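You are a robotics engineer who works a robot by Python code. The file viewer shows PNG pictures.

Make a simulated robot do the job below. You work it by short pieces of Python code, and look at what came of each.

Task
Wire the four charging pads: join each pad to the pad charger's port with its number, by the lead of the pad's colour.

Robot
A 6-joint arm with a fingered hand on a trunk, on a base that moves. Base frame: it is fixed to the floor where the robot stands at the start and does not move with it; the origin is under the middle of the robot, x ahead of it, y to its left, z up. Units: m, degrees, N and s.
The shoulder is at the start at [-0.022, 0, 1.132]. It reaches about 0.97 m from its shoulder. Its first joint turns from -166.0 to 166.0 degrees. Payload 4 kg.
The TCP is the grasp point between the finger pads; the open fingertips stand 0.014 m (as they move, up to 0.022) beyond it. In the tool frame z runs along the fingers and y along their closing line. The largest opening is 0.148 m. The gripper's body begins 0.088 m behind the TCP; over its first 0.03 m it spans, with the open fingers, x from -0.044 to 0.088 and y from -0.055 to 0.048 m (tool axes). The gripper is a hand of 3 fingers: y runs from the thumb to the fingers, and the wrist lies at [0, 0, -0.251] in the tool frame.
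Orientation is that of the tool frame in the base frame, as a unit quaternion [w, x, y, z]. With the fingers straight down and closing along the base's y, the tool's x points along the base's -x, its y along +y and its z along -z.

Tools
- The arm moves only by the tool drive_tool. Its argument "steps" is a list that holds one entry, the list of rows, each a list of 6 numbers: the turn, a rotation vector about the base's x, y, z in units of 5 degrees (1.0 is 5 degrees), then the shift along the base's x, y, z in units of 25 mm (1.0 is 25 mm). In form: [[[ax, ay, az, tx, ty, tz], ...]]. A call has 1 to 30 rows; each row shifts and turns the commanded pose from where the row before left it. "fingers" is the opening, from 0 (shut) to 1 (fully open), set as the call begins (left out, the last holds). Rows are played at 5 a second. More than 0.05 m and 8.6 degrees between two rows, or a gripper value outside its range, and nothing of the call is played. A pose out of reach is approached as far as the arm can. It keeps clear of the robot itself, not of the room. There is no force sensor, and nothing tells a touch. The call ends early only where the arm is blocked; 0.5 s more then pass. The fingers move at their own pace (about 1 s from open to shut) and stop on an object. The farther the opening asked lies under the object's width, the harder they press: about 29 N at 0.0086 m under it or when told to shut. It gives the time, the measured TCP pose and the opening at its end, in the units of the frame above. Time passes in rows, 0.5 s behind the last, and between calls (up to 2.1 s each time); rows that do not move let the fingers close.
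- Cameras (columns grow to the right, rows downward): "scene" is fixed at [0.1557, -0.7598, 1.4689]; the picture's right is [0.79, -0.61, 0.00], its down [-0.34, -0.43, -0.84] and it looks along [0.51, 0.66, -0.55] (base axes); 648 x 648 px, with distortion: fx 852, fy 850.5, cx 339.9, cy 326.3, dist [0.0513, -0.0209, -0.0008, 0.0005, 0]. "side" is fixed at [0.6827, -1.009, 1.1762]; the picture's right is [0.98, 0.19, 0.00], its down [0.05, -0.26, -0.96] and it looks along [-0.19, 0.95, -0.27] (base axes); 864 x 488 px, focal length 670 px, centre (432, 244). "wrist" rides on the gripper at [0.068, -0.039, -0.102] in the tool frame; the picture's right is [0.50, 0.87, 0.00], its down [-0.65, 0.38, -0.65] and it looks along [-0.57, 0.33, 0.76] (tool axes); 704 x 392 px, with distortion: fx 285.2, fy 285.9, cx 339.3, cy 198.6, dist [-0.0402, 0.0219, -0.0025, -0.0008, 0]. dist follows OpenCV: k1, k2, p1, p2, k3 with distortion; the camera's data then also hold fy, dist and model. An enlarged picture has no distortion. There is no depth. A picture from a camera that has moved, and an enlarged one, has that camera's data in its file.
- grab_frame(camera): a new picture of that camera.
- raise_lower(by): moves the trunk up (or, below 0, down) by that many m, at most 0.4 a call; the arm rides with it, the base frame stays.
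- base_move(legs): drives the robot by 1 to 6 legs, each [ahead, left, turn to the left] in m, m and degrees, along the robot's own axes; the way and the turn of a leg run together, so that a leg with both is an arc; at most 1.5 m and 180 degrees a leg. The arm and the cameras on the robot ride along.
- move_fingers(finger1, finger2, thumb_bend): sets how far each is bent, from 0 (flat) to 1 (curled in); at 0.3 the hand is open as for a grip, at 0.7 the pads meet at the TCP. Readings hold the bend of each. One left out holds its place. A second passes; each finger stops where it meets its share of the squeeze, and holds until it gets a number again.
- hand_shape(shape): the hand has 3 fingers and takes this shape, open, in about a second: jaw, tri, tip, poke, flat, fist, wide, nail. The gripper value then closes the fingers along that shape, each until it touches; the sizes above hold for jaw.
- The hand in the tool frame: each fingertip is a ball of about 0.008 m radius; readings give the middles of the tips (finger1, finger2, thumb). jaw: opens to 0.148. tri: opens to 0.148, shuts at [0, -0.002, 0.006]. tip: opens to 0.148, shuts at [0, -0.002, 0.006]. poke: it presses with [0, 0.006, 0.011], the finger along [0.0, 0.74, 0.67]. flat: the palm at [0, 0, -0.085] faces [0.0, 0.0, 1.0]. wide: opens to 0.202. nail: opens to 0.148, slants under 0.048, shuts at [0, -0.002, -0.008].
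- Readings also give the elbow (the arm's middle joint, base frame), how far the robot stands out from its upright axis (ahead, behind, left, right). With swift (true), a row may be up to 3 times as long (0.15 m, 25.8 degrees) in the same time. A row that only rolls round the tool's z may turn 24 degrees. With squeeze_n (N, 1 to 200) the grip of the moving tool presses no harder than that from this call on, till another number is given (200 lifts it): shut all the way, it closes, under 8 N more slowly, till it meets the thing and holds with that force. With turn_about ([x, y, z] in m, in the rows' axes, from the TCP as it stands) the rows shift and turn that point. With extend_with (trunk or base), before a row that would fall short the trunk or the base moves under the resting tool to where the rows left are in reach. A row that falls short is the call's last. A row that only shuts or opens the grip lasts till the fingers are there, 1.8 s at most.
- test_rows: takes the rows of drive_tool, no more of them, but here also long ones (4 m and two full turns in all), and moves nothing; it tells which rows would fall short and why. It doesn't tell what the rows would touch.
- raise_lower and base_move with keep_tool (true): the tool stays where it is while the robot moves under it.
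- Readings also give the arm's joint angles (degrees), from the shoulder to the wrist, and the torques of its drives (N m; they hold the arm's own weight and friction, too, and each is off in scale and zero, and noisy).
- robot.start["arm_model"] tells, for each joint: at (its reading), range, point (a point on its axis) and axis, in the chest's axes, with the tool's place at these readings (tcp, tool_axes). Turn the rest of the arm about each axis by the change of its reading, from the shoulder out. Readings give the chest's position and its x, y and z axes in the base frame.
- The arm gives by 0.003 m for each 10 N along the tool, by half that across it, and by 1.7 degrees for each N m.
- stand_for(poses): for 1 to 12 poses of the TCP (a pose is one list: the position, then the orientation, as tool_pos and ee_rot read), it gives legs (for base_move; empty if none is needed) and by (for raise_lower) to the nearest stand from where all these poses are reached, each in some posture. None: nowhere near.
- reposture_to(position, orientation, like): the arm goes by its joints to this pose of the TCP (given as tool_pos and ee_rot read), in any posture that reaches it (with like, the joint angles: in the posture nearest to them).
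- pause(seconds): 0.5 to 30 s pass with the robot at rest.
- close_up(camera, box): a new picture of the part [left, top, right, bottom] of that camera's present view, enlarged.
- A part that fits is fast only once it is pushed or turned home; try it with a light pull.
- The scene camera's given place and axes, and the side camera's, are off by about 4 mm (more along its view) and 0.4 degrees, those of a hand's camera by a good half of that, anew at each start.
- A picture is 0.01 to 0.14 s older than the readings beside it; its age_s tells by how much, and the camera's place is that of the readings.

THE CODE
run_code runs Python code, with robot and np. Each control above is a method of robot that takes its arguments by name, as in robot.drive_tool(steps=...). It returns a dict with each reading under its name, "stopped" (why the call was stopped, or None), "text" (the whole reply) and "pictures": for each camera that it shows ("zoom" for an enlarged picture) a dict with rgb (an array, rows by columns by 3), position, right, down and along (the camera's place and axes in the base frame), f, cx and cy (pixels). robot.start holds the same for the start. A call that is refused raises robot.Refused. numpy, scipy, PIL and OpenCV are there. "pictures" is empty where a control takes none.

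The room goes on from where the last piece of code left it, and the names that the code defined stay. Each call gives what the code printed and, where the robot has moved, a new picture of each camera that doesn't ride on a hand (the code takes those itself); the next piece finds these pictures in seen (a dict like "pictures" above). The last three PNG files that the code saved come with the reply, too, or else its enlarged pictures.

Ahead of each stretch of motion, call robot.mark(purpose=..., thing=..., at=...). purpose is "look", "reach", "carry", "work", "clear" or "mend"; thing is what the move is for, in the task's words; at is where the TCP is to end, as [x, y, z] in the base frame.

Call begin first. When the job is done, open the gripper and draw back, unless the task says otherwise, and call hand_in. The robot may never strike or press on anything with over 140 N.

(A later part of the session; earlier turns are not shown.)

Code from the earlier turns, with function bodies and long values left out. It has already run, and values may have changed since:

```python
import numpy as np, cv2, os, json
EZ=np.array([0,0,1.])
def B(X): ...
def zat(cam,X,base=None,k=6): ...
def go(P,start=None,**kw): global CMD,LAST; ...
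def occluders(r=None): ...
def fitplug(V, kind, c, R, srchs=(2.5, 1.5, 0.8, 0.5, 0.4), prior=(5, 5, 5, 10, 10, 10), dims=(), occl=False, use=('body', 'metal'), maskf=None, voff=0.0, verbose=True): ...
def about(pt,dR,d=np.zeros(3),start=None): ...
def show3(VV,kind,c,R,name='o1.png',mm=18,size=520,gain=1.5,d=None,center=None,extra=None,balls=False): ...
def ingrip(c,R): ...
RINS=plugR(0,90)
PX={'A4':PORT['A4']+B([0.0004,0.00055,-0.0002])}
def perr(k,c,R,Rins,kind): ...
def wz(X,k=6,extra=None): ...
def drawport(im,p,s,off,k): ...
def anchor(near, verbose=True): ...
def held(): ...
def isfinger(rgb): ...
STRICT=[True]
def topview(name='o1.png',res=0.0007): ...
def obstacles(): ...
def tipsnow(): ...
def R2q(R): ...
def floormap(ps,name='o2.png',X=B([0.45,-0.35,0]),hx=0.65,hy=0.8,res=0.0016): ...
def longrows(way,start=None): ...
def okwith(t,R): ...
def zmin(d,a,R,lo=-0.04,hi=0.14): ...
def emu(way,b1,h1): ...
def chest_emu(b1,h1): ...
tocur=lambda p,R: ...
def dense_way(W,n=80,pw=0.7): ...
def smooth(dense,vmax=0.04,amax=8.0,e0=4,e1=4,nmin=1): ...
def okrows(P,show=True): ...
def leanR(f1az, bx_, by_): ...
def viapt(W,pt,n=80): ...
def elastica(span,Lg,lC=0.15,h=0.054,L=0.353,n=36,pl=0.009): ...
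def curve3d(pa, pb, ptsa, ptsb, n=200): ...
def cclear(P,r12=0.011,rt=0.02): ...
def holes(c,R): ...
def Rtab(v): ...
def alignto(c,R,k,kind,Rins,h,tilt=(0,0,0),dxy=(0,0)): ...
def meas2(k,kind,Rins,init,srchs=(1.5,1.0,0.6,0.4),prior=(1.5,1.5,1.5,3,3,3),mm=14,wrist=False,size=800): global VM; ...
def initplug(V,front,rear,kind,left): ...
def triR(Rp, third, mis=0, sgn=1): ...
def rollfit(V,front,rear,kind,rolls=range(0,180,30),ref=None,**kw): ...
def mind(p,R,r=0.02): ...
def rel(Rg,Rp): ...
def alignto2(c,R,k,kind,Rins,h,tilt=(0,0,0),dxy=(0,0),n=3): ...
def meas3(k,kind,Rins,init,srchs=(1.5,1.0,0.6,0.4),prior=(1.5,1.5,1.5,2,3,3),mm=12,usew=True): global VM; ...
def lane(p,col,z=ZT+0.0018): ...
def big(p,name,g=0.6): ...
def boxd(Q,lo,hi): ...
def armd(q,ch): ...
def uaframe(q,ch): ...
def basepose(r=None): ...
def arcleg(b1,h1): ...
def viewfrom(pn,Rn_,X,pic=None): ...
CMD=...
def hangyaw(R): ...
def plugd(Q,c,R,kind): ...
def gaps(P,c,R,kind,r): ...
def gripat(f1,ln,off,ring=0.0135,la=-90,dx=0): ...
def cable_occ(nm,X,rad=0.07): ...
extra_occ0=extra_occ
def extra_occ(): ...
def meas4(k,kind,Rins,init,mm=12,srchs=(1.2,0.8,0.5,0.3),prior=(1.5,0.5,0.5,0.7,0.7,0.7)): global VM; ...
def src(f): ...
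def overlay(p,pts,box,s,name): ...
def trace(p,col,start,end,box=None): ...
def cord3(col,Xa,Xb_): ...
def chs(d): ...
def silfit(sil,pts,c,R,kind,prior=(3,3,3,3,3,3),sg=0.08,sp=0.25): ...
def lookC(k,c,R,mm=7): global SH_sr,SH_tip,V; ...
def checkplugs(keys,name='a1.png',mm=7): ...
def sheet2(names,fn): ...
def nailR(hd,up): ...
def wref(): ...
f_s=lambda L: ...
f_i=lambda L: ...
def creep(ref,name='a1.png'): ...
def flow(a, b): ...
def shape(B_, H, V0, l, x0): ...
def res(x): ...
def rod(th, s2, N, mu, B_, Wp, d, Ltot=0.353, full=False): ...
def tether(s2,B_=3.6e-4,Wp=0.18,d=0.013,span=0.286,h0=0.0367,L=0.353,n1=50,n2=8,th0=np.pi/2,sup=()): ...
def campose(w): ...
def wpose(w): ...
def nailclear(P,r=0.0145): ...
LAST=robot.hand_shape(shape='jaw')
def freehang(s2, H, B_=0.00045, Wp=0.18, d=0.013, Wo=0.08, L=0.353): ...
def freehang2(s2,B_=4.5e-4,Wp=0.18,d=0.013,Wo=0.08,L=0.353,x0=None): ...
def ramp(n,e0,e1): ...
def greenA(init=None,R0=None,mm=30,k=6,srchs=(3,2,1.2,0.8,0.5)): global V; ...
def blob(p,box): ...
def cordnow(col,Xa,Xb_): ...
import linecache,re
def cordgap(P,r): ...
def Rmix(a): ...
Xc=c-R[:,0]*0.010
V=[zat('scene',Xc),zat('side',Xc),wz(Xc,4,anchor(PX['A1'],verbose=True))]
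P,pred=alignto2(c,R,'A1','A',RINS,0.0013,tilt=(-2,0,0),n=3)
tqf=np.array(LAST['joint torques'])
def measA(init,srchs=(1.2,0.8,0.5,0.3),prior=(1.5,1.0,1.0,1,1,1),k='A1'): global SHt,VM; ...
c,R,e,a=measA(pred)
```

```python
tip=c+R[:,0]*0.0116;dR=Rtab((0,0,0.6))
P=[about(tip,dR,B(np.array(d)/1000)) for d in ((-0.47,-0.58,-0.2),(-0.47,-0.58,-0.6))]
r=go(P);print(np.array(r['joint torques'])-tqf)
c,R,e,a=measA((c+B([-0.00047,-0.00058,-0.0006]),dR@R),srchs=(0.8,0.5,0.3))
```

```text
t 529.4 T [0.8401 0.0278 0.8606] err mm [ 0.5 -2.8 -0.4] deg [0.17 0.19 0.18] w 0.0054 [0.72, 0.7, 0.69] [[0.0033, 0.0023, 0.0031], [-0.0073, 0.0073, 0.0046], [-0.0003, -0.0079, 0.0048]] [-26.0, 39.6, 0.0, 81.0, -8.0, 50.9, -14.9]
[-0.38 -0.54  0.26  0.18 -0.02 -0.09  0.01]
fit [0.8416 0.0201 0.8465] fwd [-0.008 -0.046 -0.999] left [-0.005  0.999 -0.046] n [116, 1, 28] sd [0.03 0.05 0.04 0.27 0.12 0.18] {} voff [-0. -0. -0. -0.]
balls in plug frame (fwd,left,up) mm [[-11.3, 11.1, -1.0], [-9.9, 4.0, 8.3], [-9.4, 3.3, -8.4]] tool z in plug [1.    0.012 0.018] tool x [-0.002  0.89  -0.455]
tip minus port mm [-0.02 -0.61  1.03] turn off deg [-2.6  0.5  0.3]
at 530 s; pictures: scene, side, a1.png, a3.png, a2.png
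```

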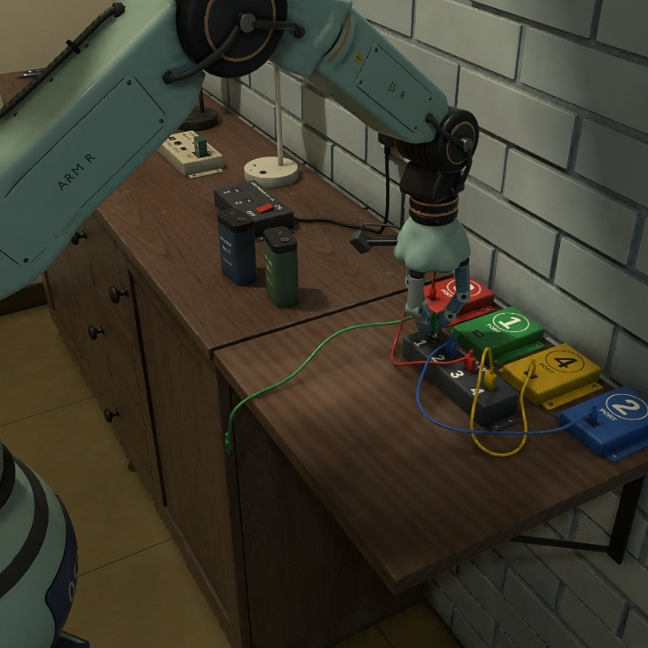

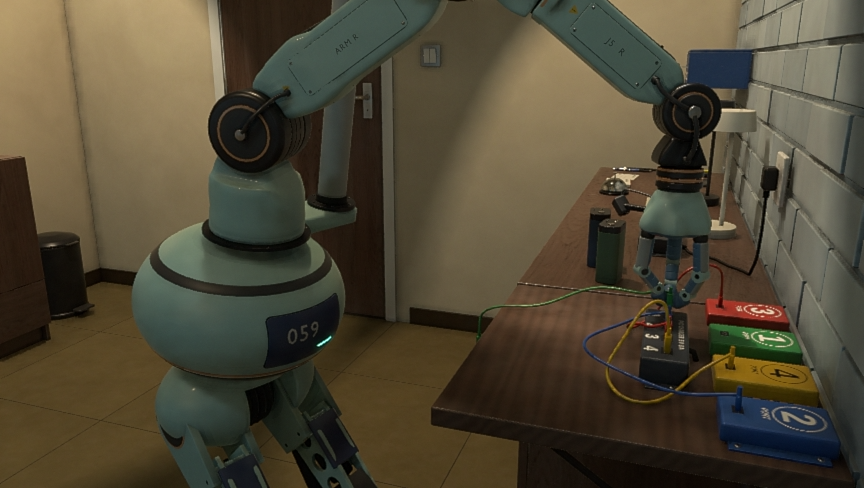

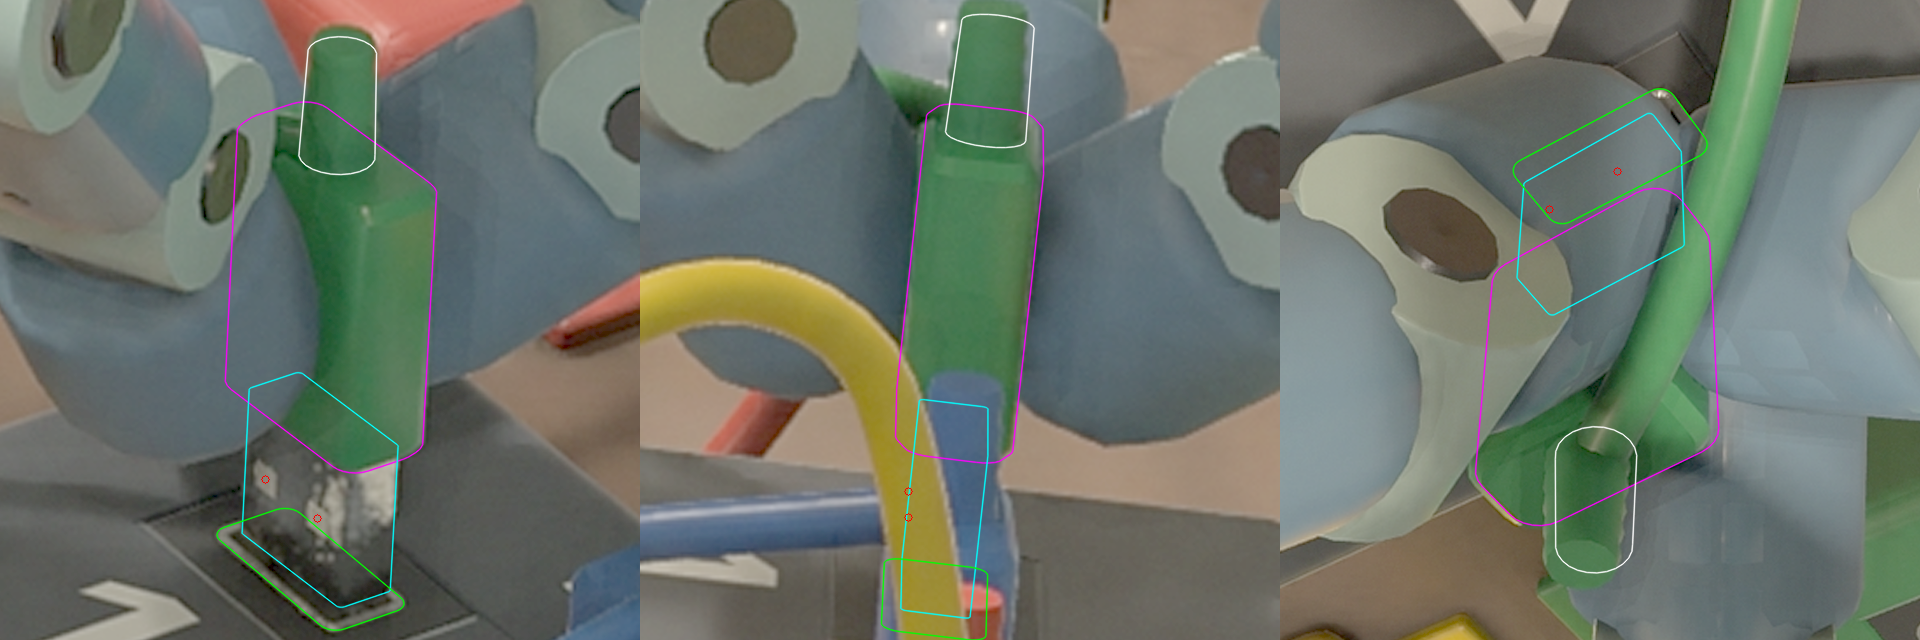

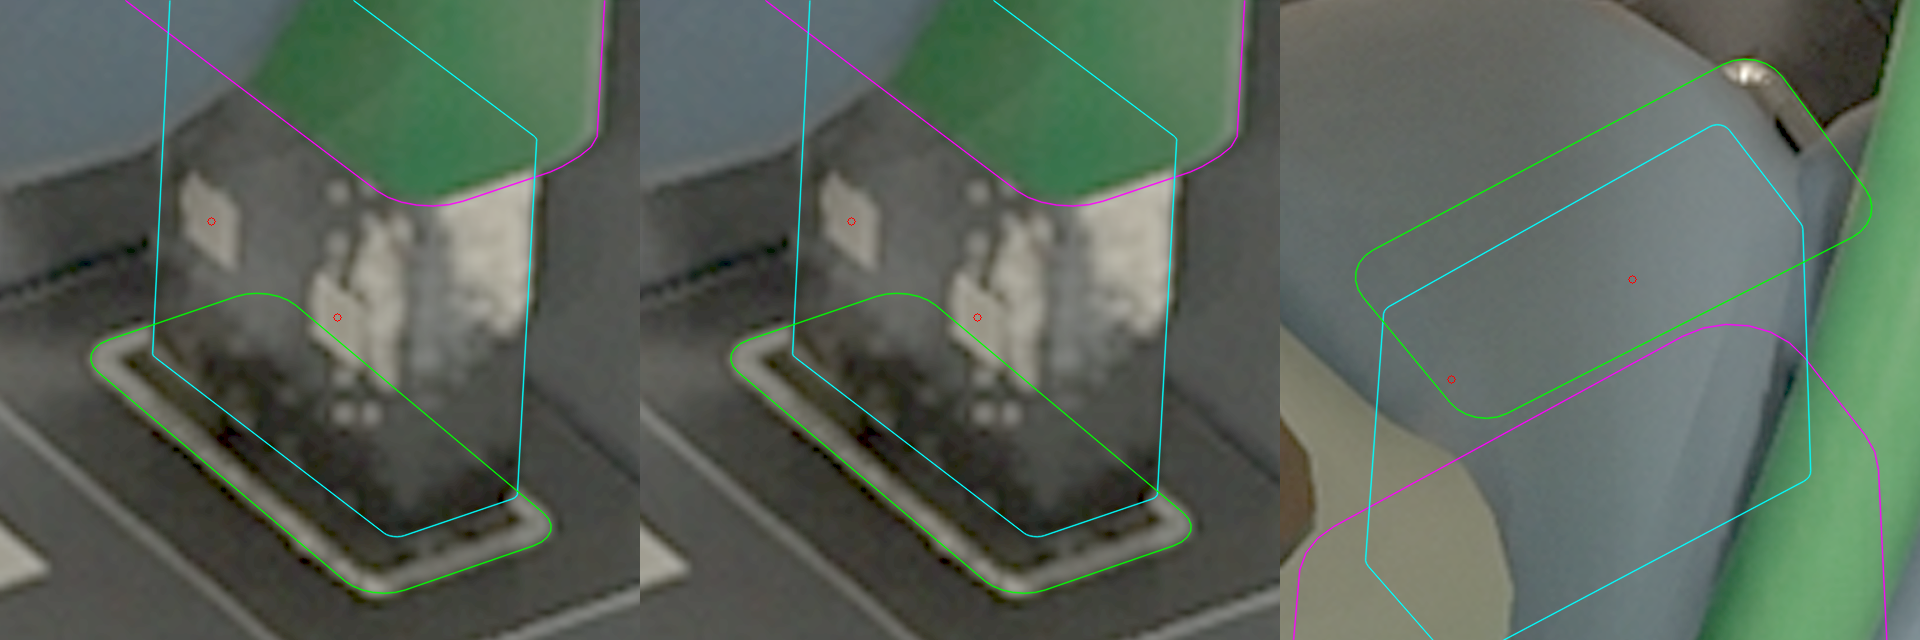

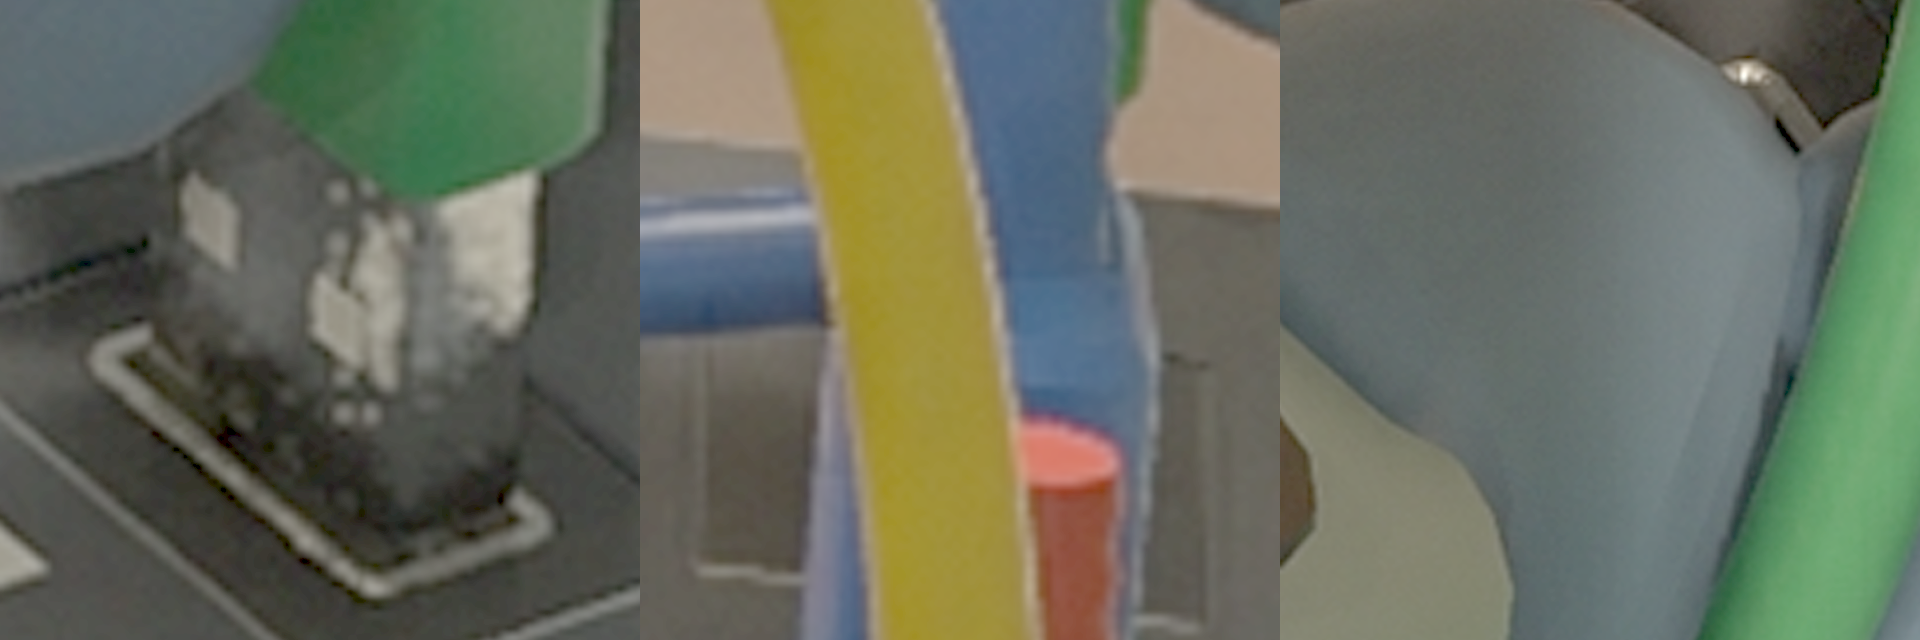

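```python
p,Rt=CMD;tqf=(tqf+np.array(LAST['joint torques']))/2
r=go([(p+B(np.array(d)/1000),Rt) for d in ((-0.08,0.15,-0.6),(-0.08,0.35,-1.2),(-0.08,0.55,-1.8),(-0.08,0.55,-3.0),(-0.08,0.55,-4.2))]);print(np.array(r['joint torques'])-tqf)
c,R,e,a=measA((c+B([-0.0001,0.0005,-0.003]),R),srchs=(2.0,1.4,0.8,0.5,0.3),prior=(2,0.7,0.7,1,1,1))
```

```text
t 530.9 T [0.8393 0.0275 0.8607] err mm [-0.2 -3.7  3.9] deg [ 0.06 -0.01  0.27] w 0.0058 [0.72, 0.7, 0.69] [[0.0033, 0.0023, 0.0031], [-0.0073, 0.0073, 0.0046], [-0.0004, -0.0073, 0.0039]] [-26.0, 39.7, 0.0, 81.1, -8.1, 50.6, -14.7]
[-0.13   4.14   0.08   1.58  -0.03  -0.025  0.065]
fit [0.8411 0.0208 0.8457] fwd [-0.027 -0.04  -0.999] left [-0.016  0.999 -0.039] n [83, 0, 23] sd [0.04 0.1  0.08 0.29 0.29 0.36] {} voff [0. 0. 0. 0.]
balls in plug frame (fwd,left,up) mm [[-12.1, 10.2, -1.4], [-11.0, 2.9, 7.8], [-11.0, 2.6, -8.3]] tool z in plug [0.999 0.003 0.04 ] tool x [ 0.015  0.895 -0.447]
tip minus port mm [-0.68  0.16  0.18] turn off deg [-2.3  1.6  0.9]
at 531 s; pictures: scene, side, a1.png, a3.png, a2.png
```

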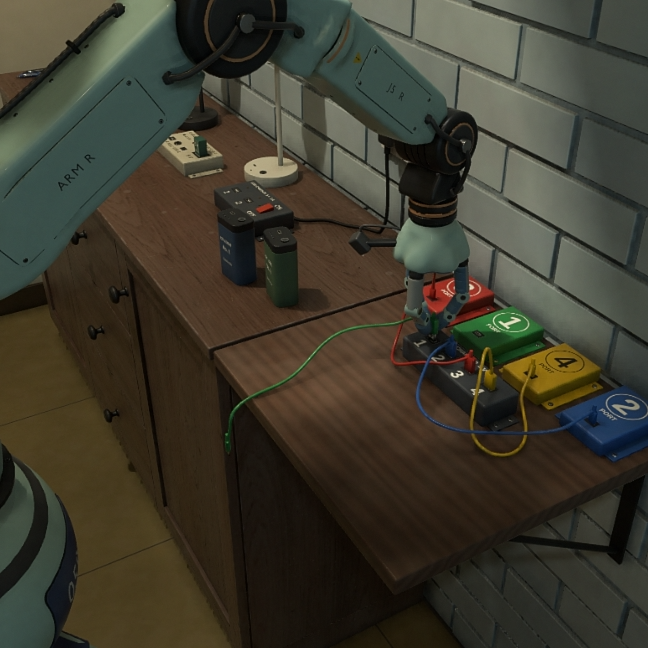

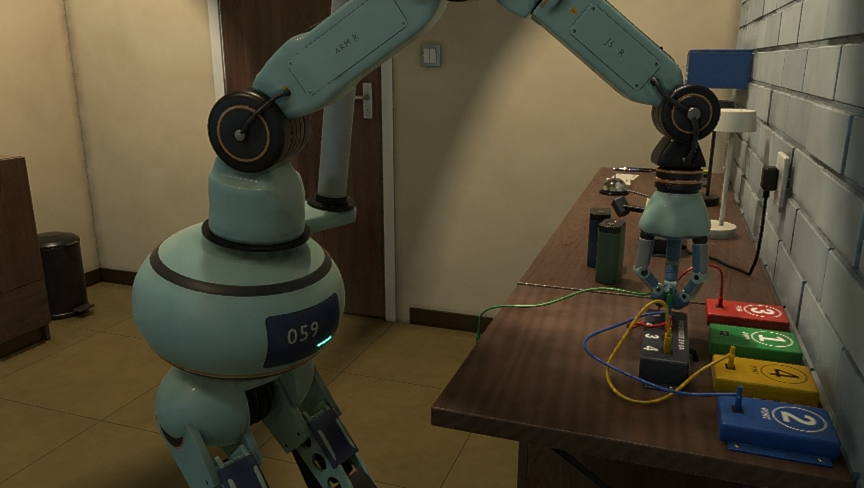

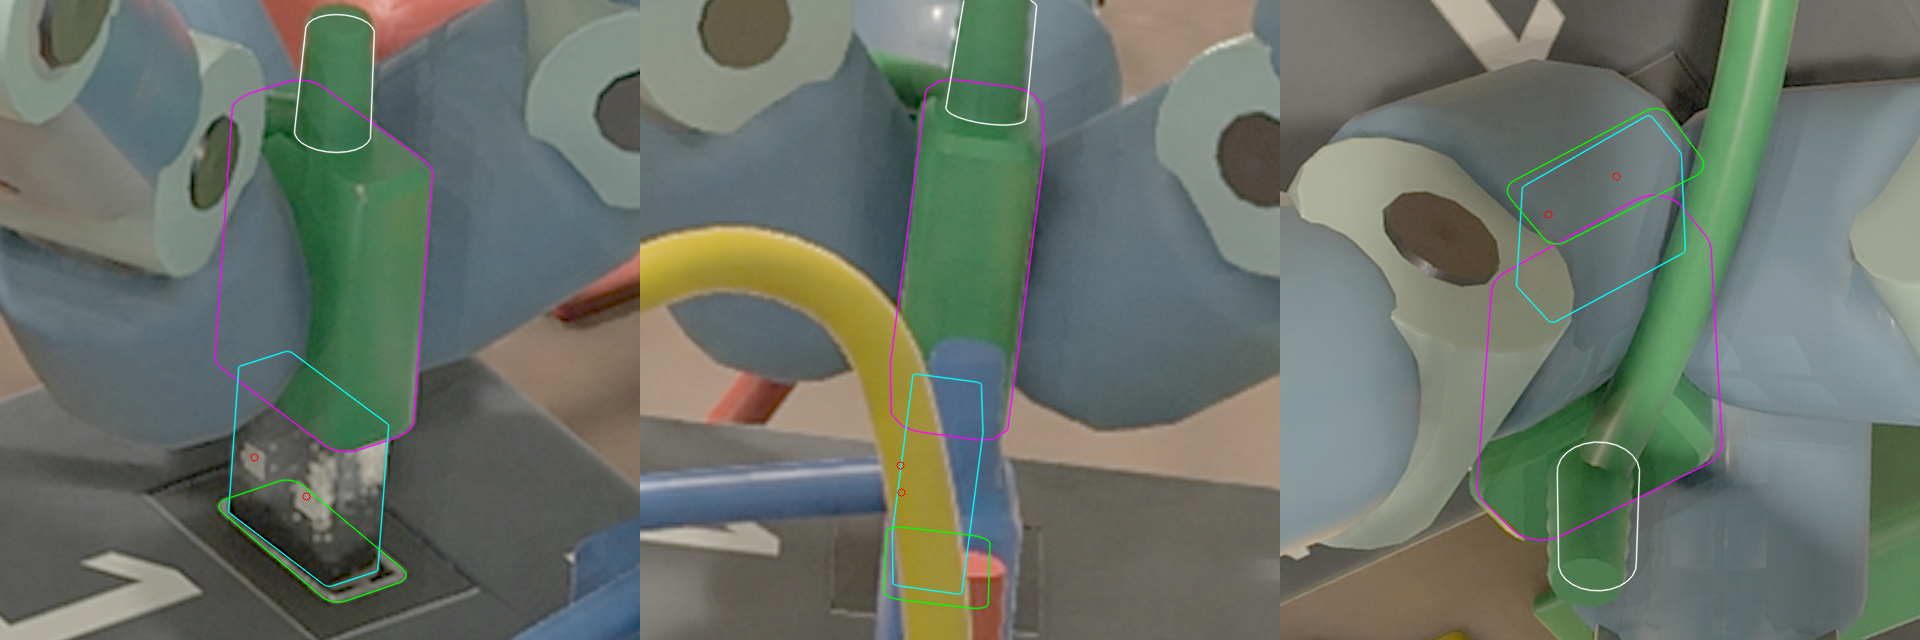

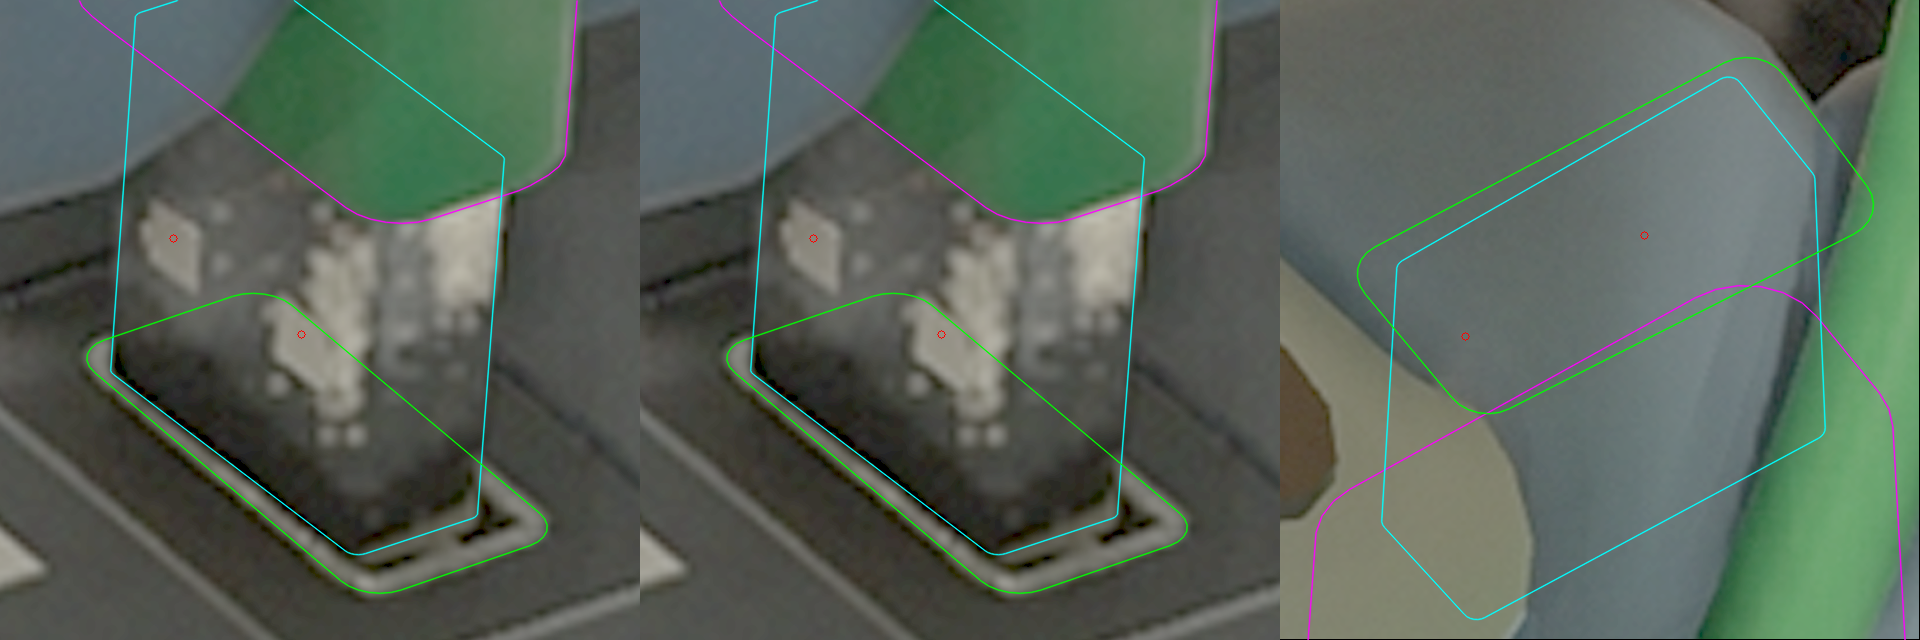

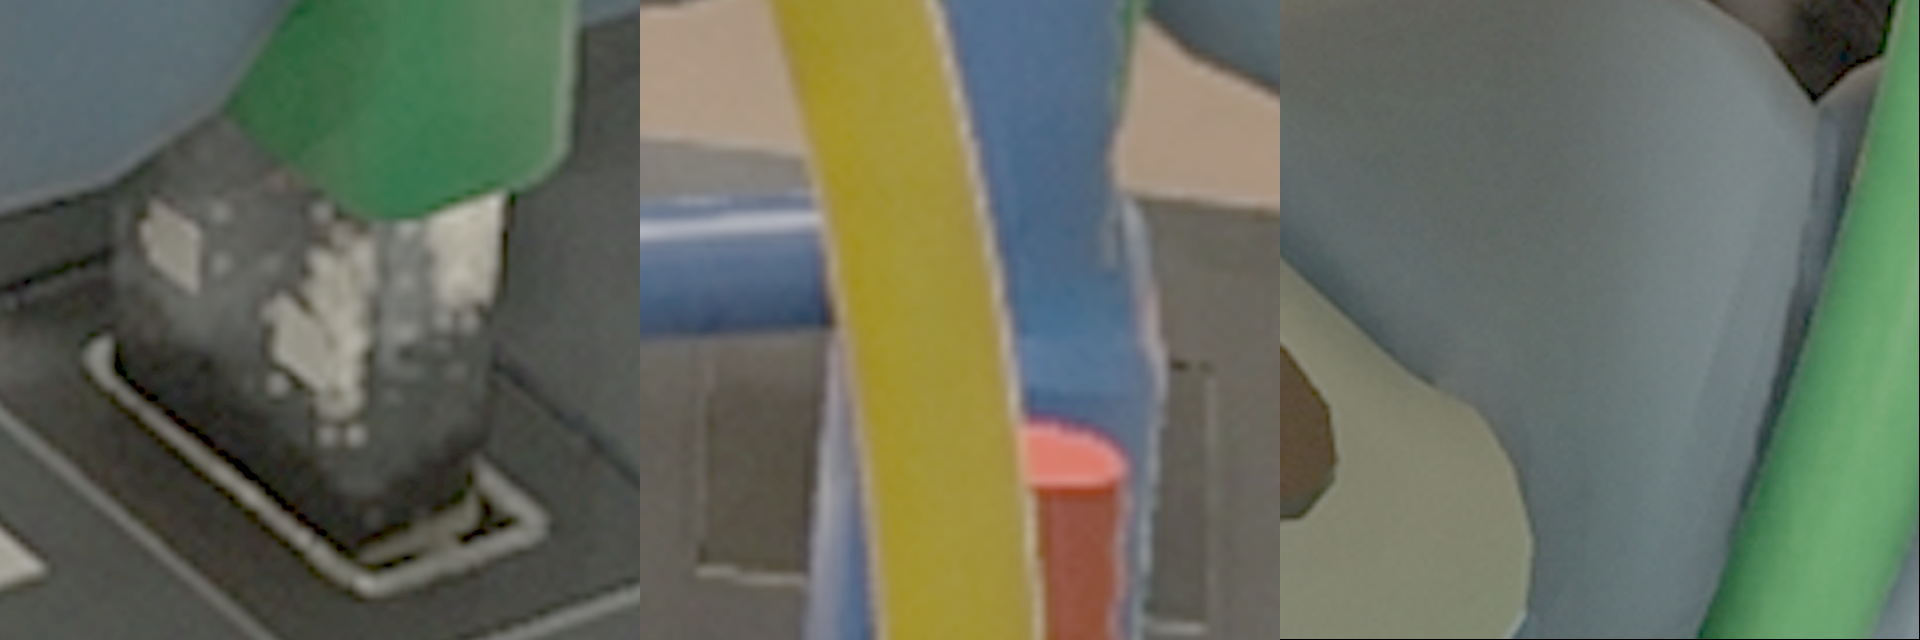

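```python
p,Rt=CMD
r=go([(p+B(np.array(d)/1000),Rt) for d in ((0,0,1.8),(0.1,-0.1,3.1),(0.45,-0.3,3.2),(0.45,-0.3,2.9))]);print(np.array(r['joint torques'])-tqf)
c,R,e,a=measA((c+B([0.0005,-0.0003,0.0001]),R),srchs=(1.0,0.7,0.5,0.3),prior=(1,0.7,0.7,1,1,1))
```

```text
t 532.0 T [0.8393 0.0276 0.861 ] err mm [-0.6 -3.3  1.3] deg [0.16 0.2  0.27] w 0.0058 [0.72, 0.7, 0.69] [[0.0033, 0.0023, 0.0031], [-0.0073, 0.0073, 0.0046], [-0.0004, -0.0073, 0.0039]] [-26.0, 39.6, 0.0, 81.1, -8.0, 50.7, -14.7]
[ 0.05   1.72   0.03   0.61  -0.06  -0.125  0.045]
fit [0.8411 0.0207 0.8456] fwd [-0.025 -0.041 -0.999] left [-0.022  0.999 -0.04 ] n [82, 0, 22] sd [0.04 0.1  0.08 0.29 0.29 0.36] {} voff [ 0.  0. -0.  0.]
balls in plug frame (fwd,left,up) mm [[-12.5, 10.3, -1.3], [-11.3, 3.0, 7.9], [-11.4, 2.7, -8.3]] tool z in plug [0.999 0.006 0.035] tool x [ 0.01   0.897 -0.442]
tip minus port mm [-0.73  0.12  0.12] turn off deg [-2.3  1.5  1.2]
at 532 s; pictures: scene, side, a1.png, a3.png, a2.png
```

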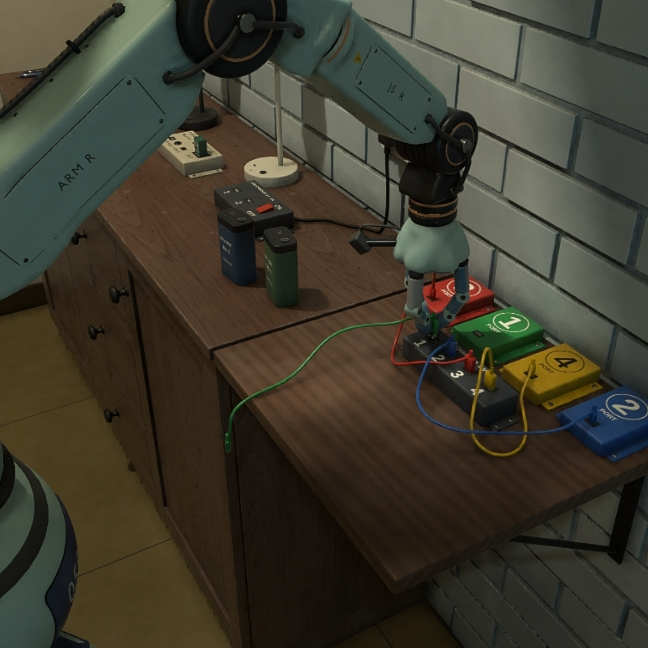

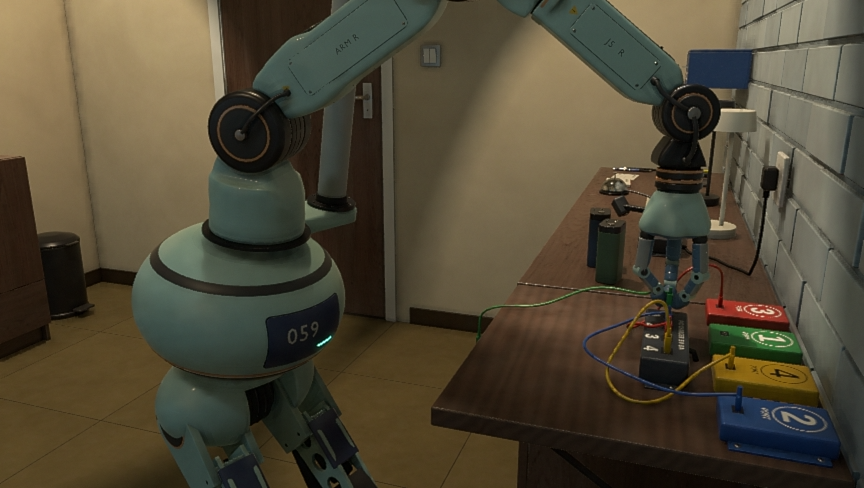

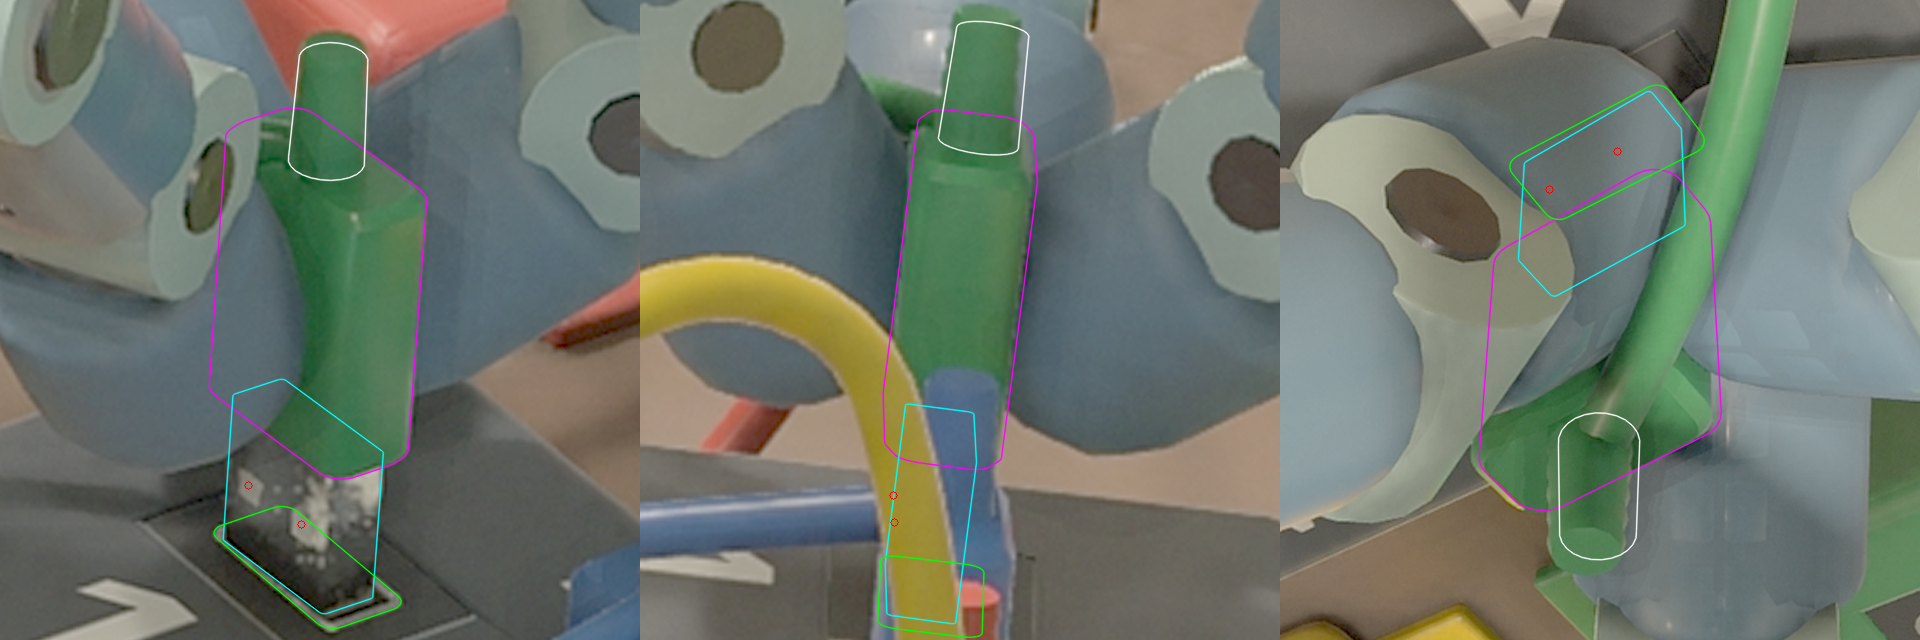

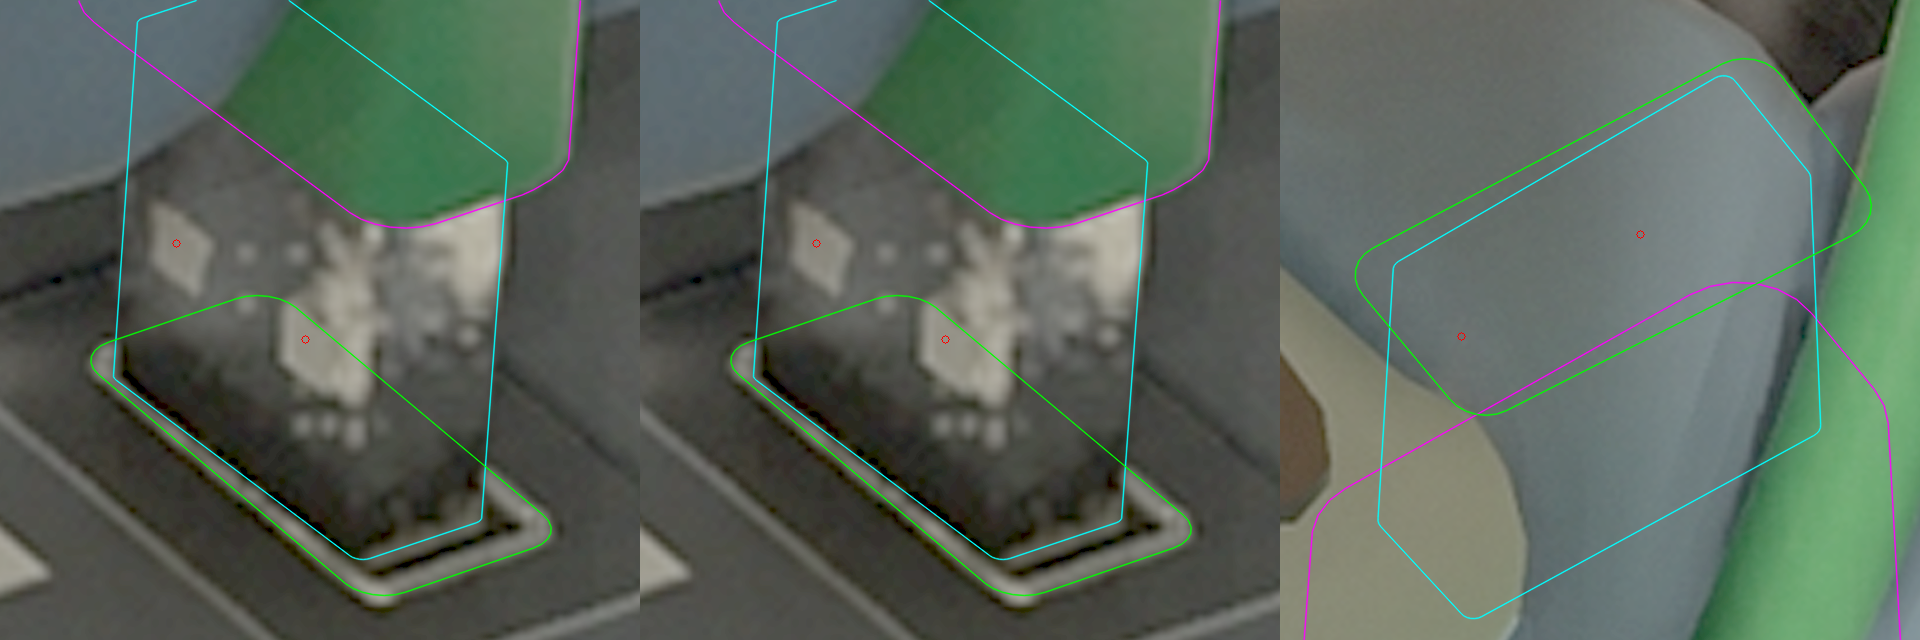

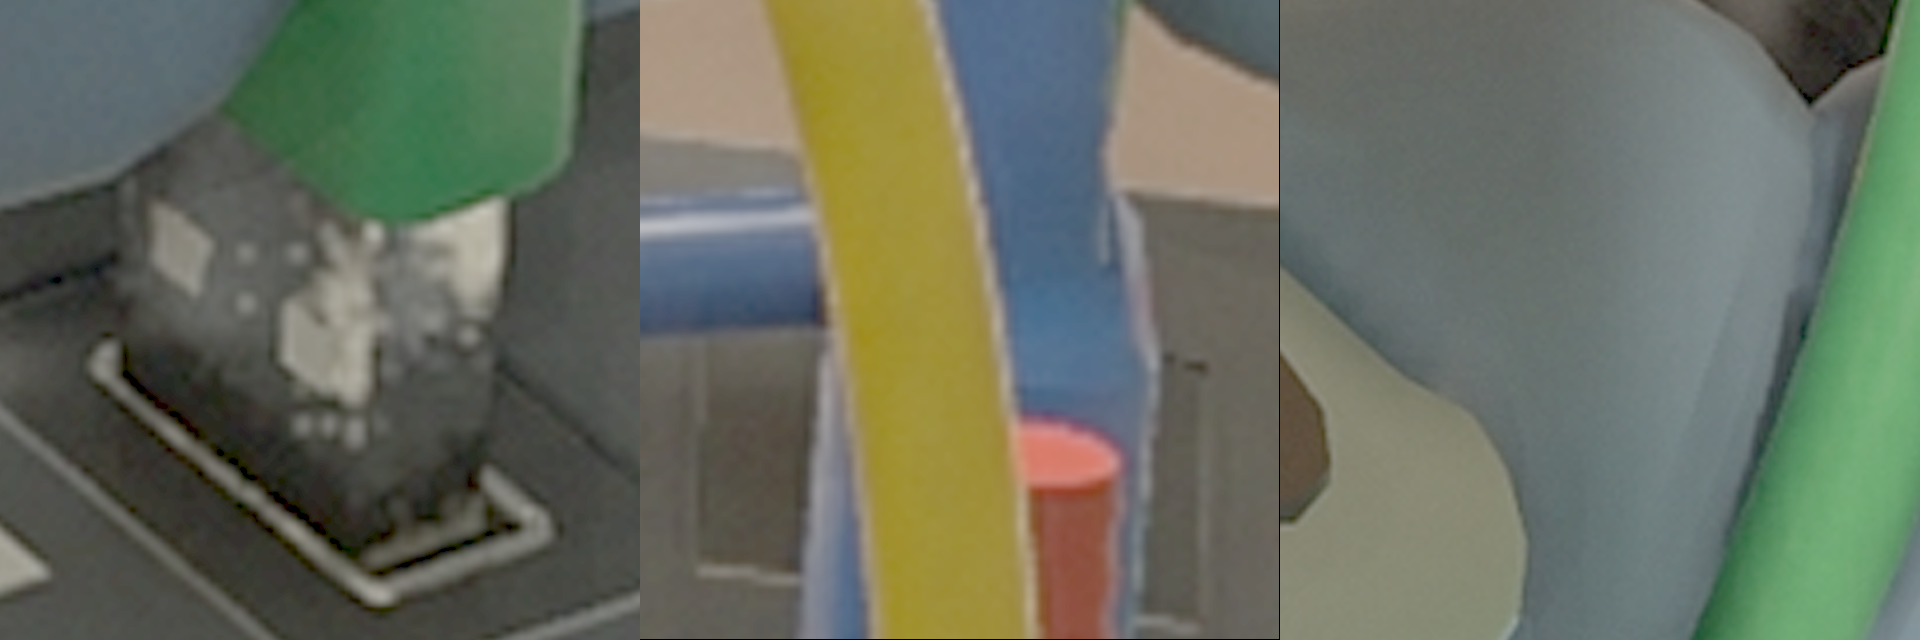

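```python
p,Rt=CMD;tip=c+R[:,0]*0.0116;dR=Rtab((0,-0.5,-0.7))
r=go([about(tip,dR,B(np.array(d)/1000)) for d in ((0.1,-0.05,0.7),(0.15,-0.1,1.2))]);print(np.array(r['joint torques'])-tqf)
c,R,e,a=measA((c+B([0.0005,-0.0003,0.0002]),dR@R),srchs=(1.0,0.7,0.5,0.3),prior=(1,0.7,0.7,1,1,1))
```

```text
t 532.6 T [0.8392 0.0276 0.8611] err mm [-0.8 -3.2  0.2] deg [-0.1   0.18  0.41] w 0.0058 [0.72, 0.7, 0.69] [[0.0033, 0.0023, 0.0031], [-0.0073, 0.0073, 0.0046], [-0.0004, -0.0073, 0.0039]] [-26.2, 39.4, 0.0, 81.6, -8.6, 50.1, -13.7]
[-0.18   0.11   0.16  -0.18  -0.04  -0.005  0.005]
fit [0.8412 0.0204 0.846 ] fwd [-0.007 -0.034 -0.999] left [ 0.032  0.999 -0.035] n [80, 25, 25] sd [0.04 0.08 0.06 0.25 0.23 0.32] {} voff [-0. -0.  0.  0.]
balls in plug frame (fwd,left,up) mm [[-12.2, 10.6, -1.7], [-11.0, 3.7, 7.8], [-11.3, 2.7, -8.4]] tool z in plug [ 1.    -0.004  0.025] tool x [ 0.015  0.877 -0.481]
tip minus port mm [-0.44 -0.13  0.46] turn off deg [-2.   0.4 -1.9]
at 533 s; pictures: scene, side, a1.png, a3.png, a2.png
```

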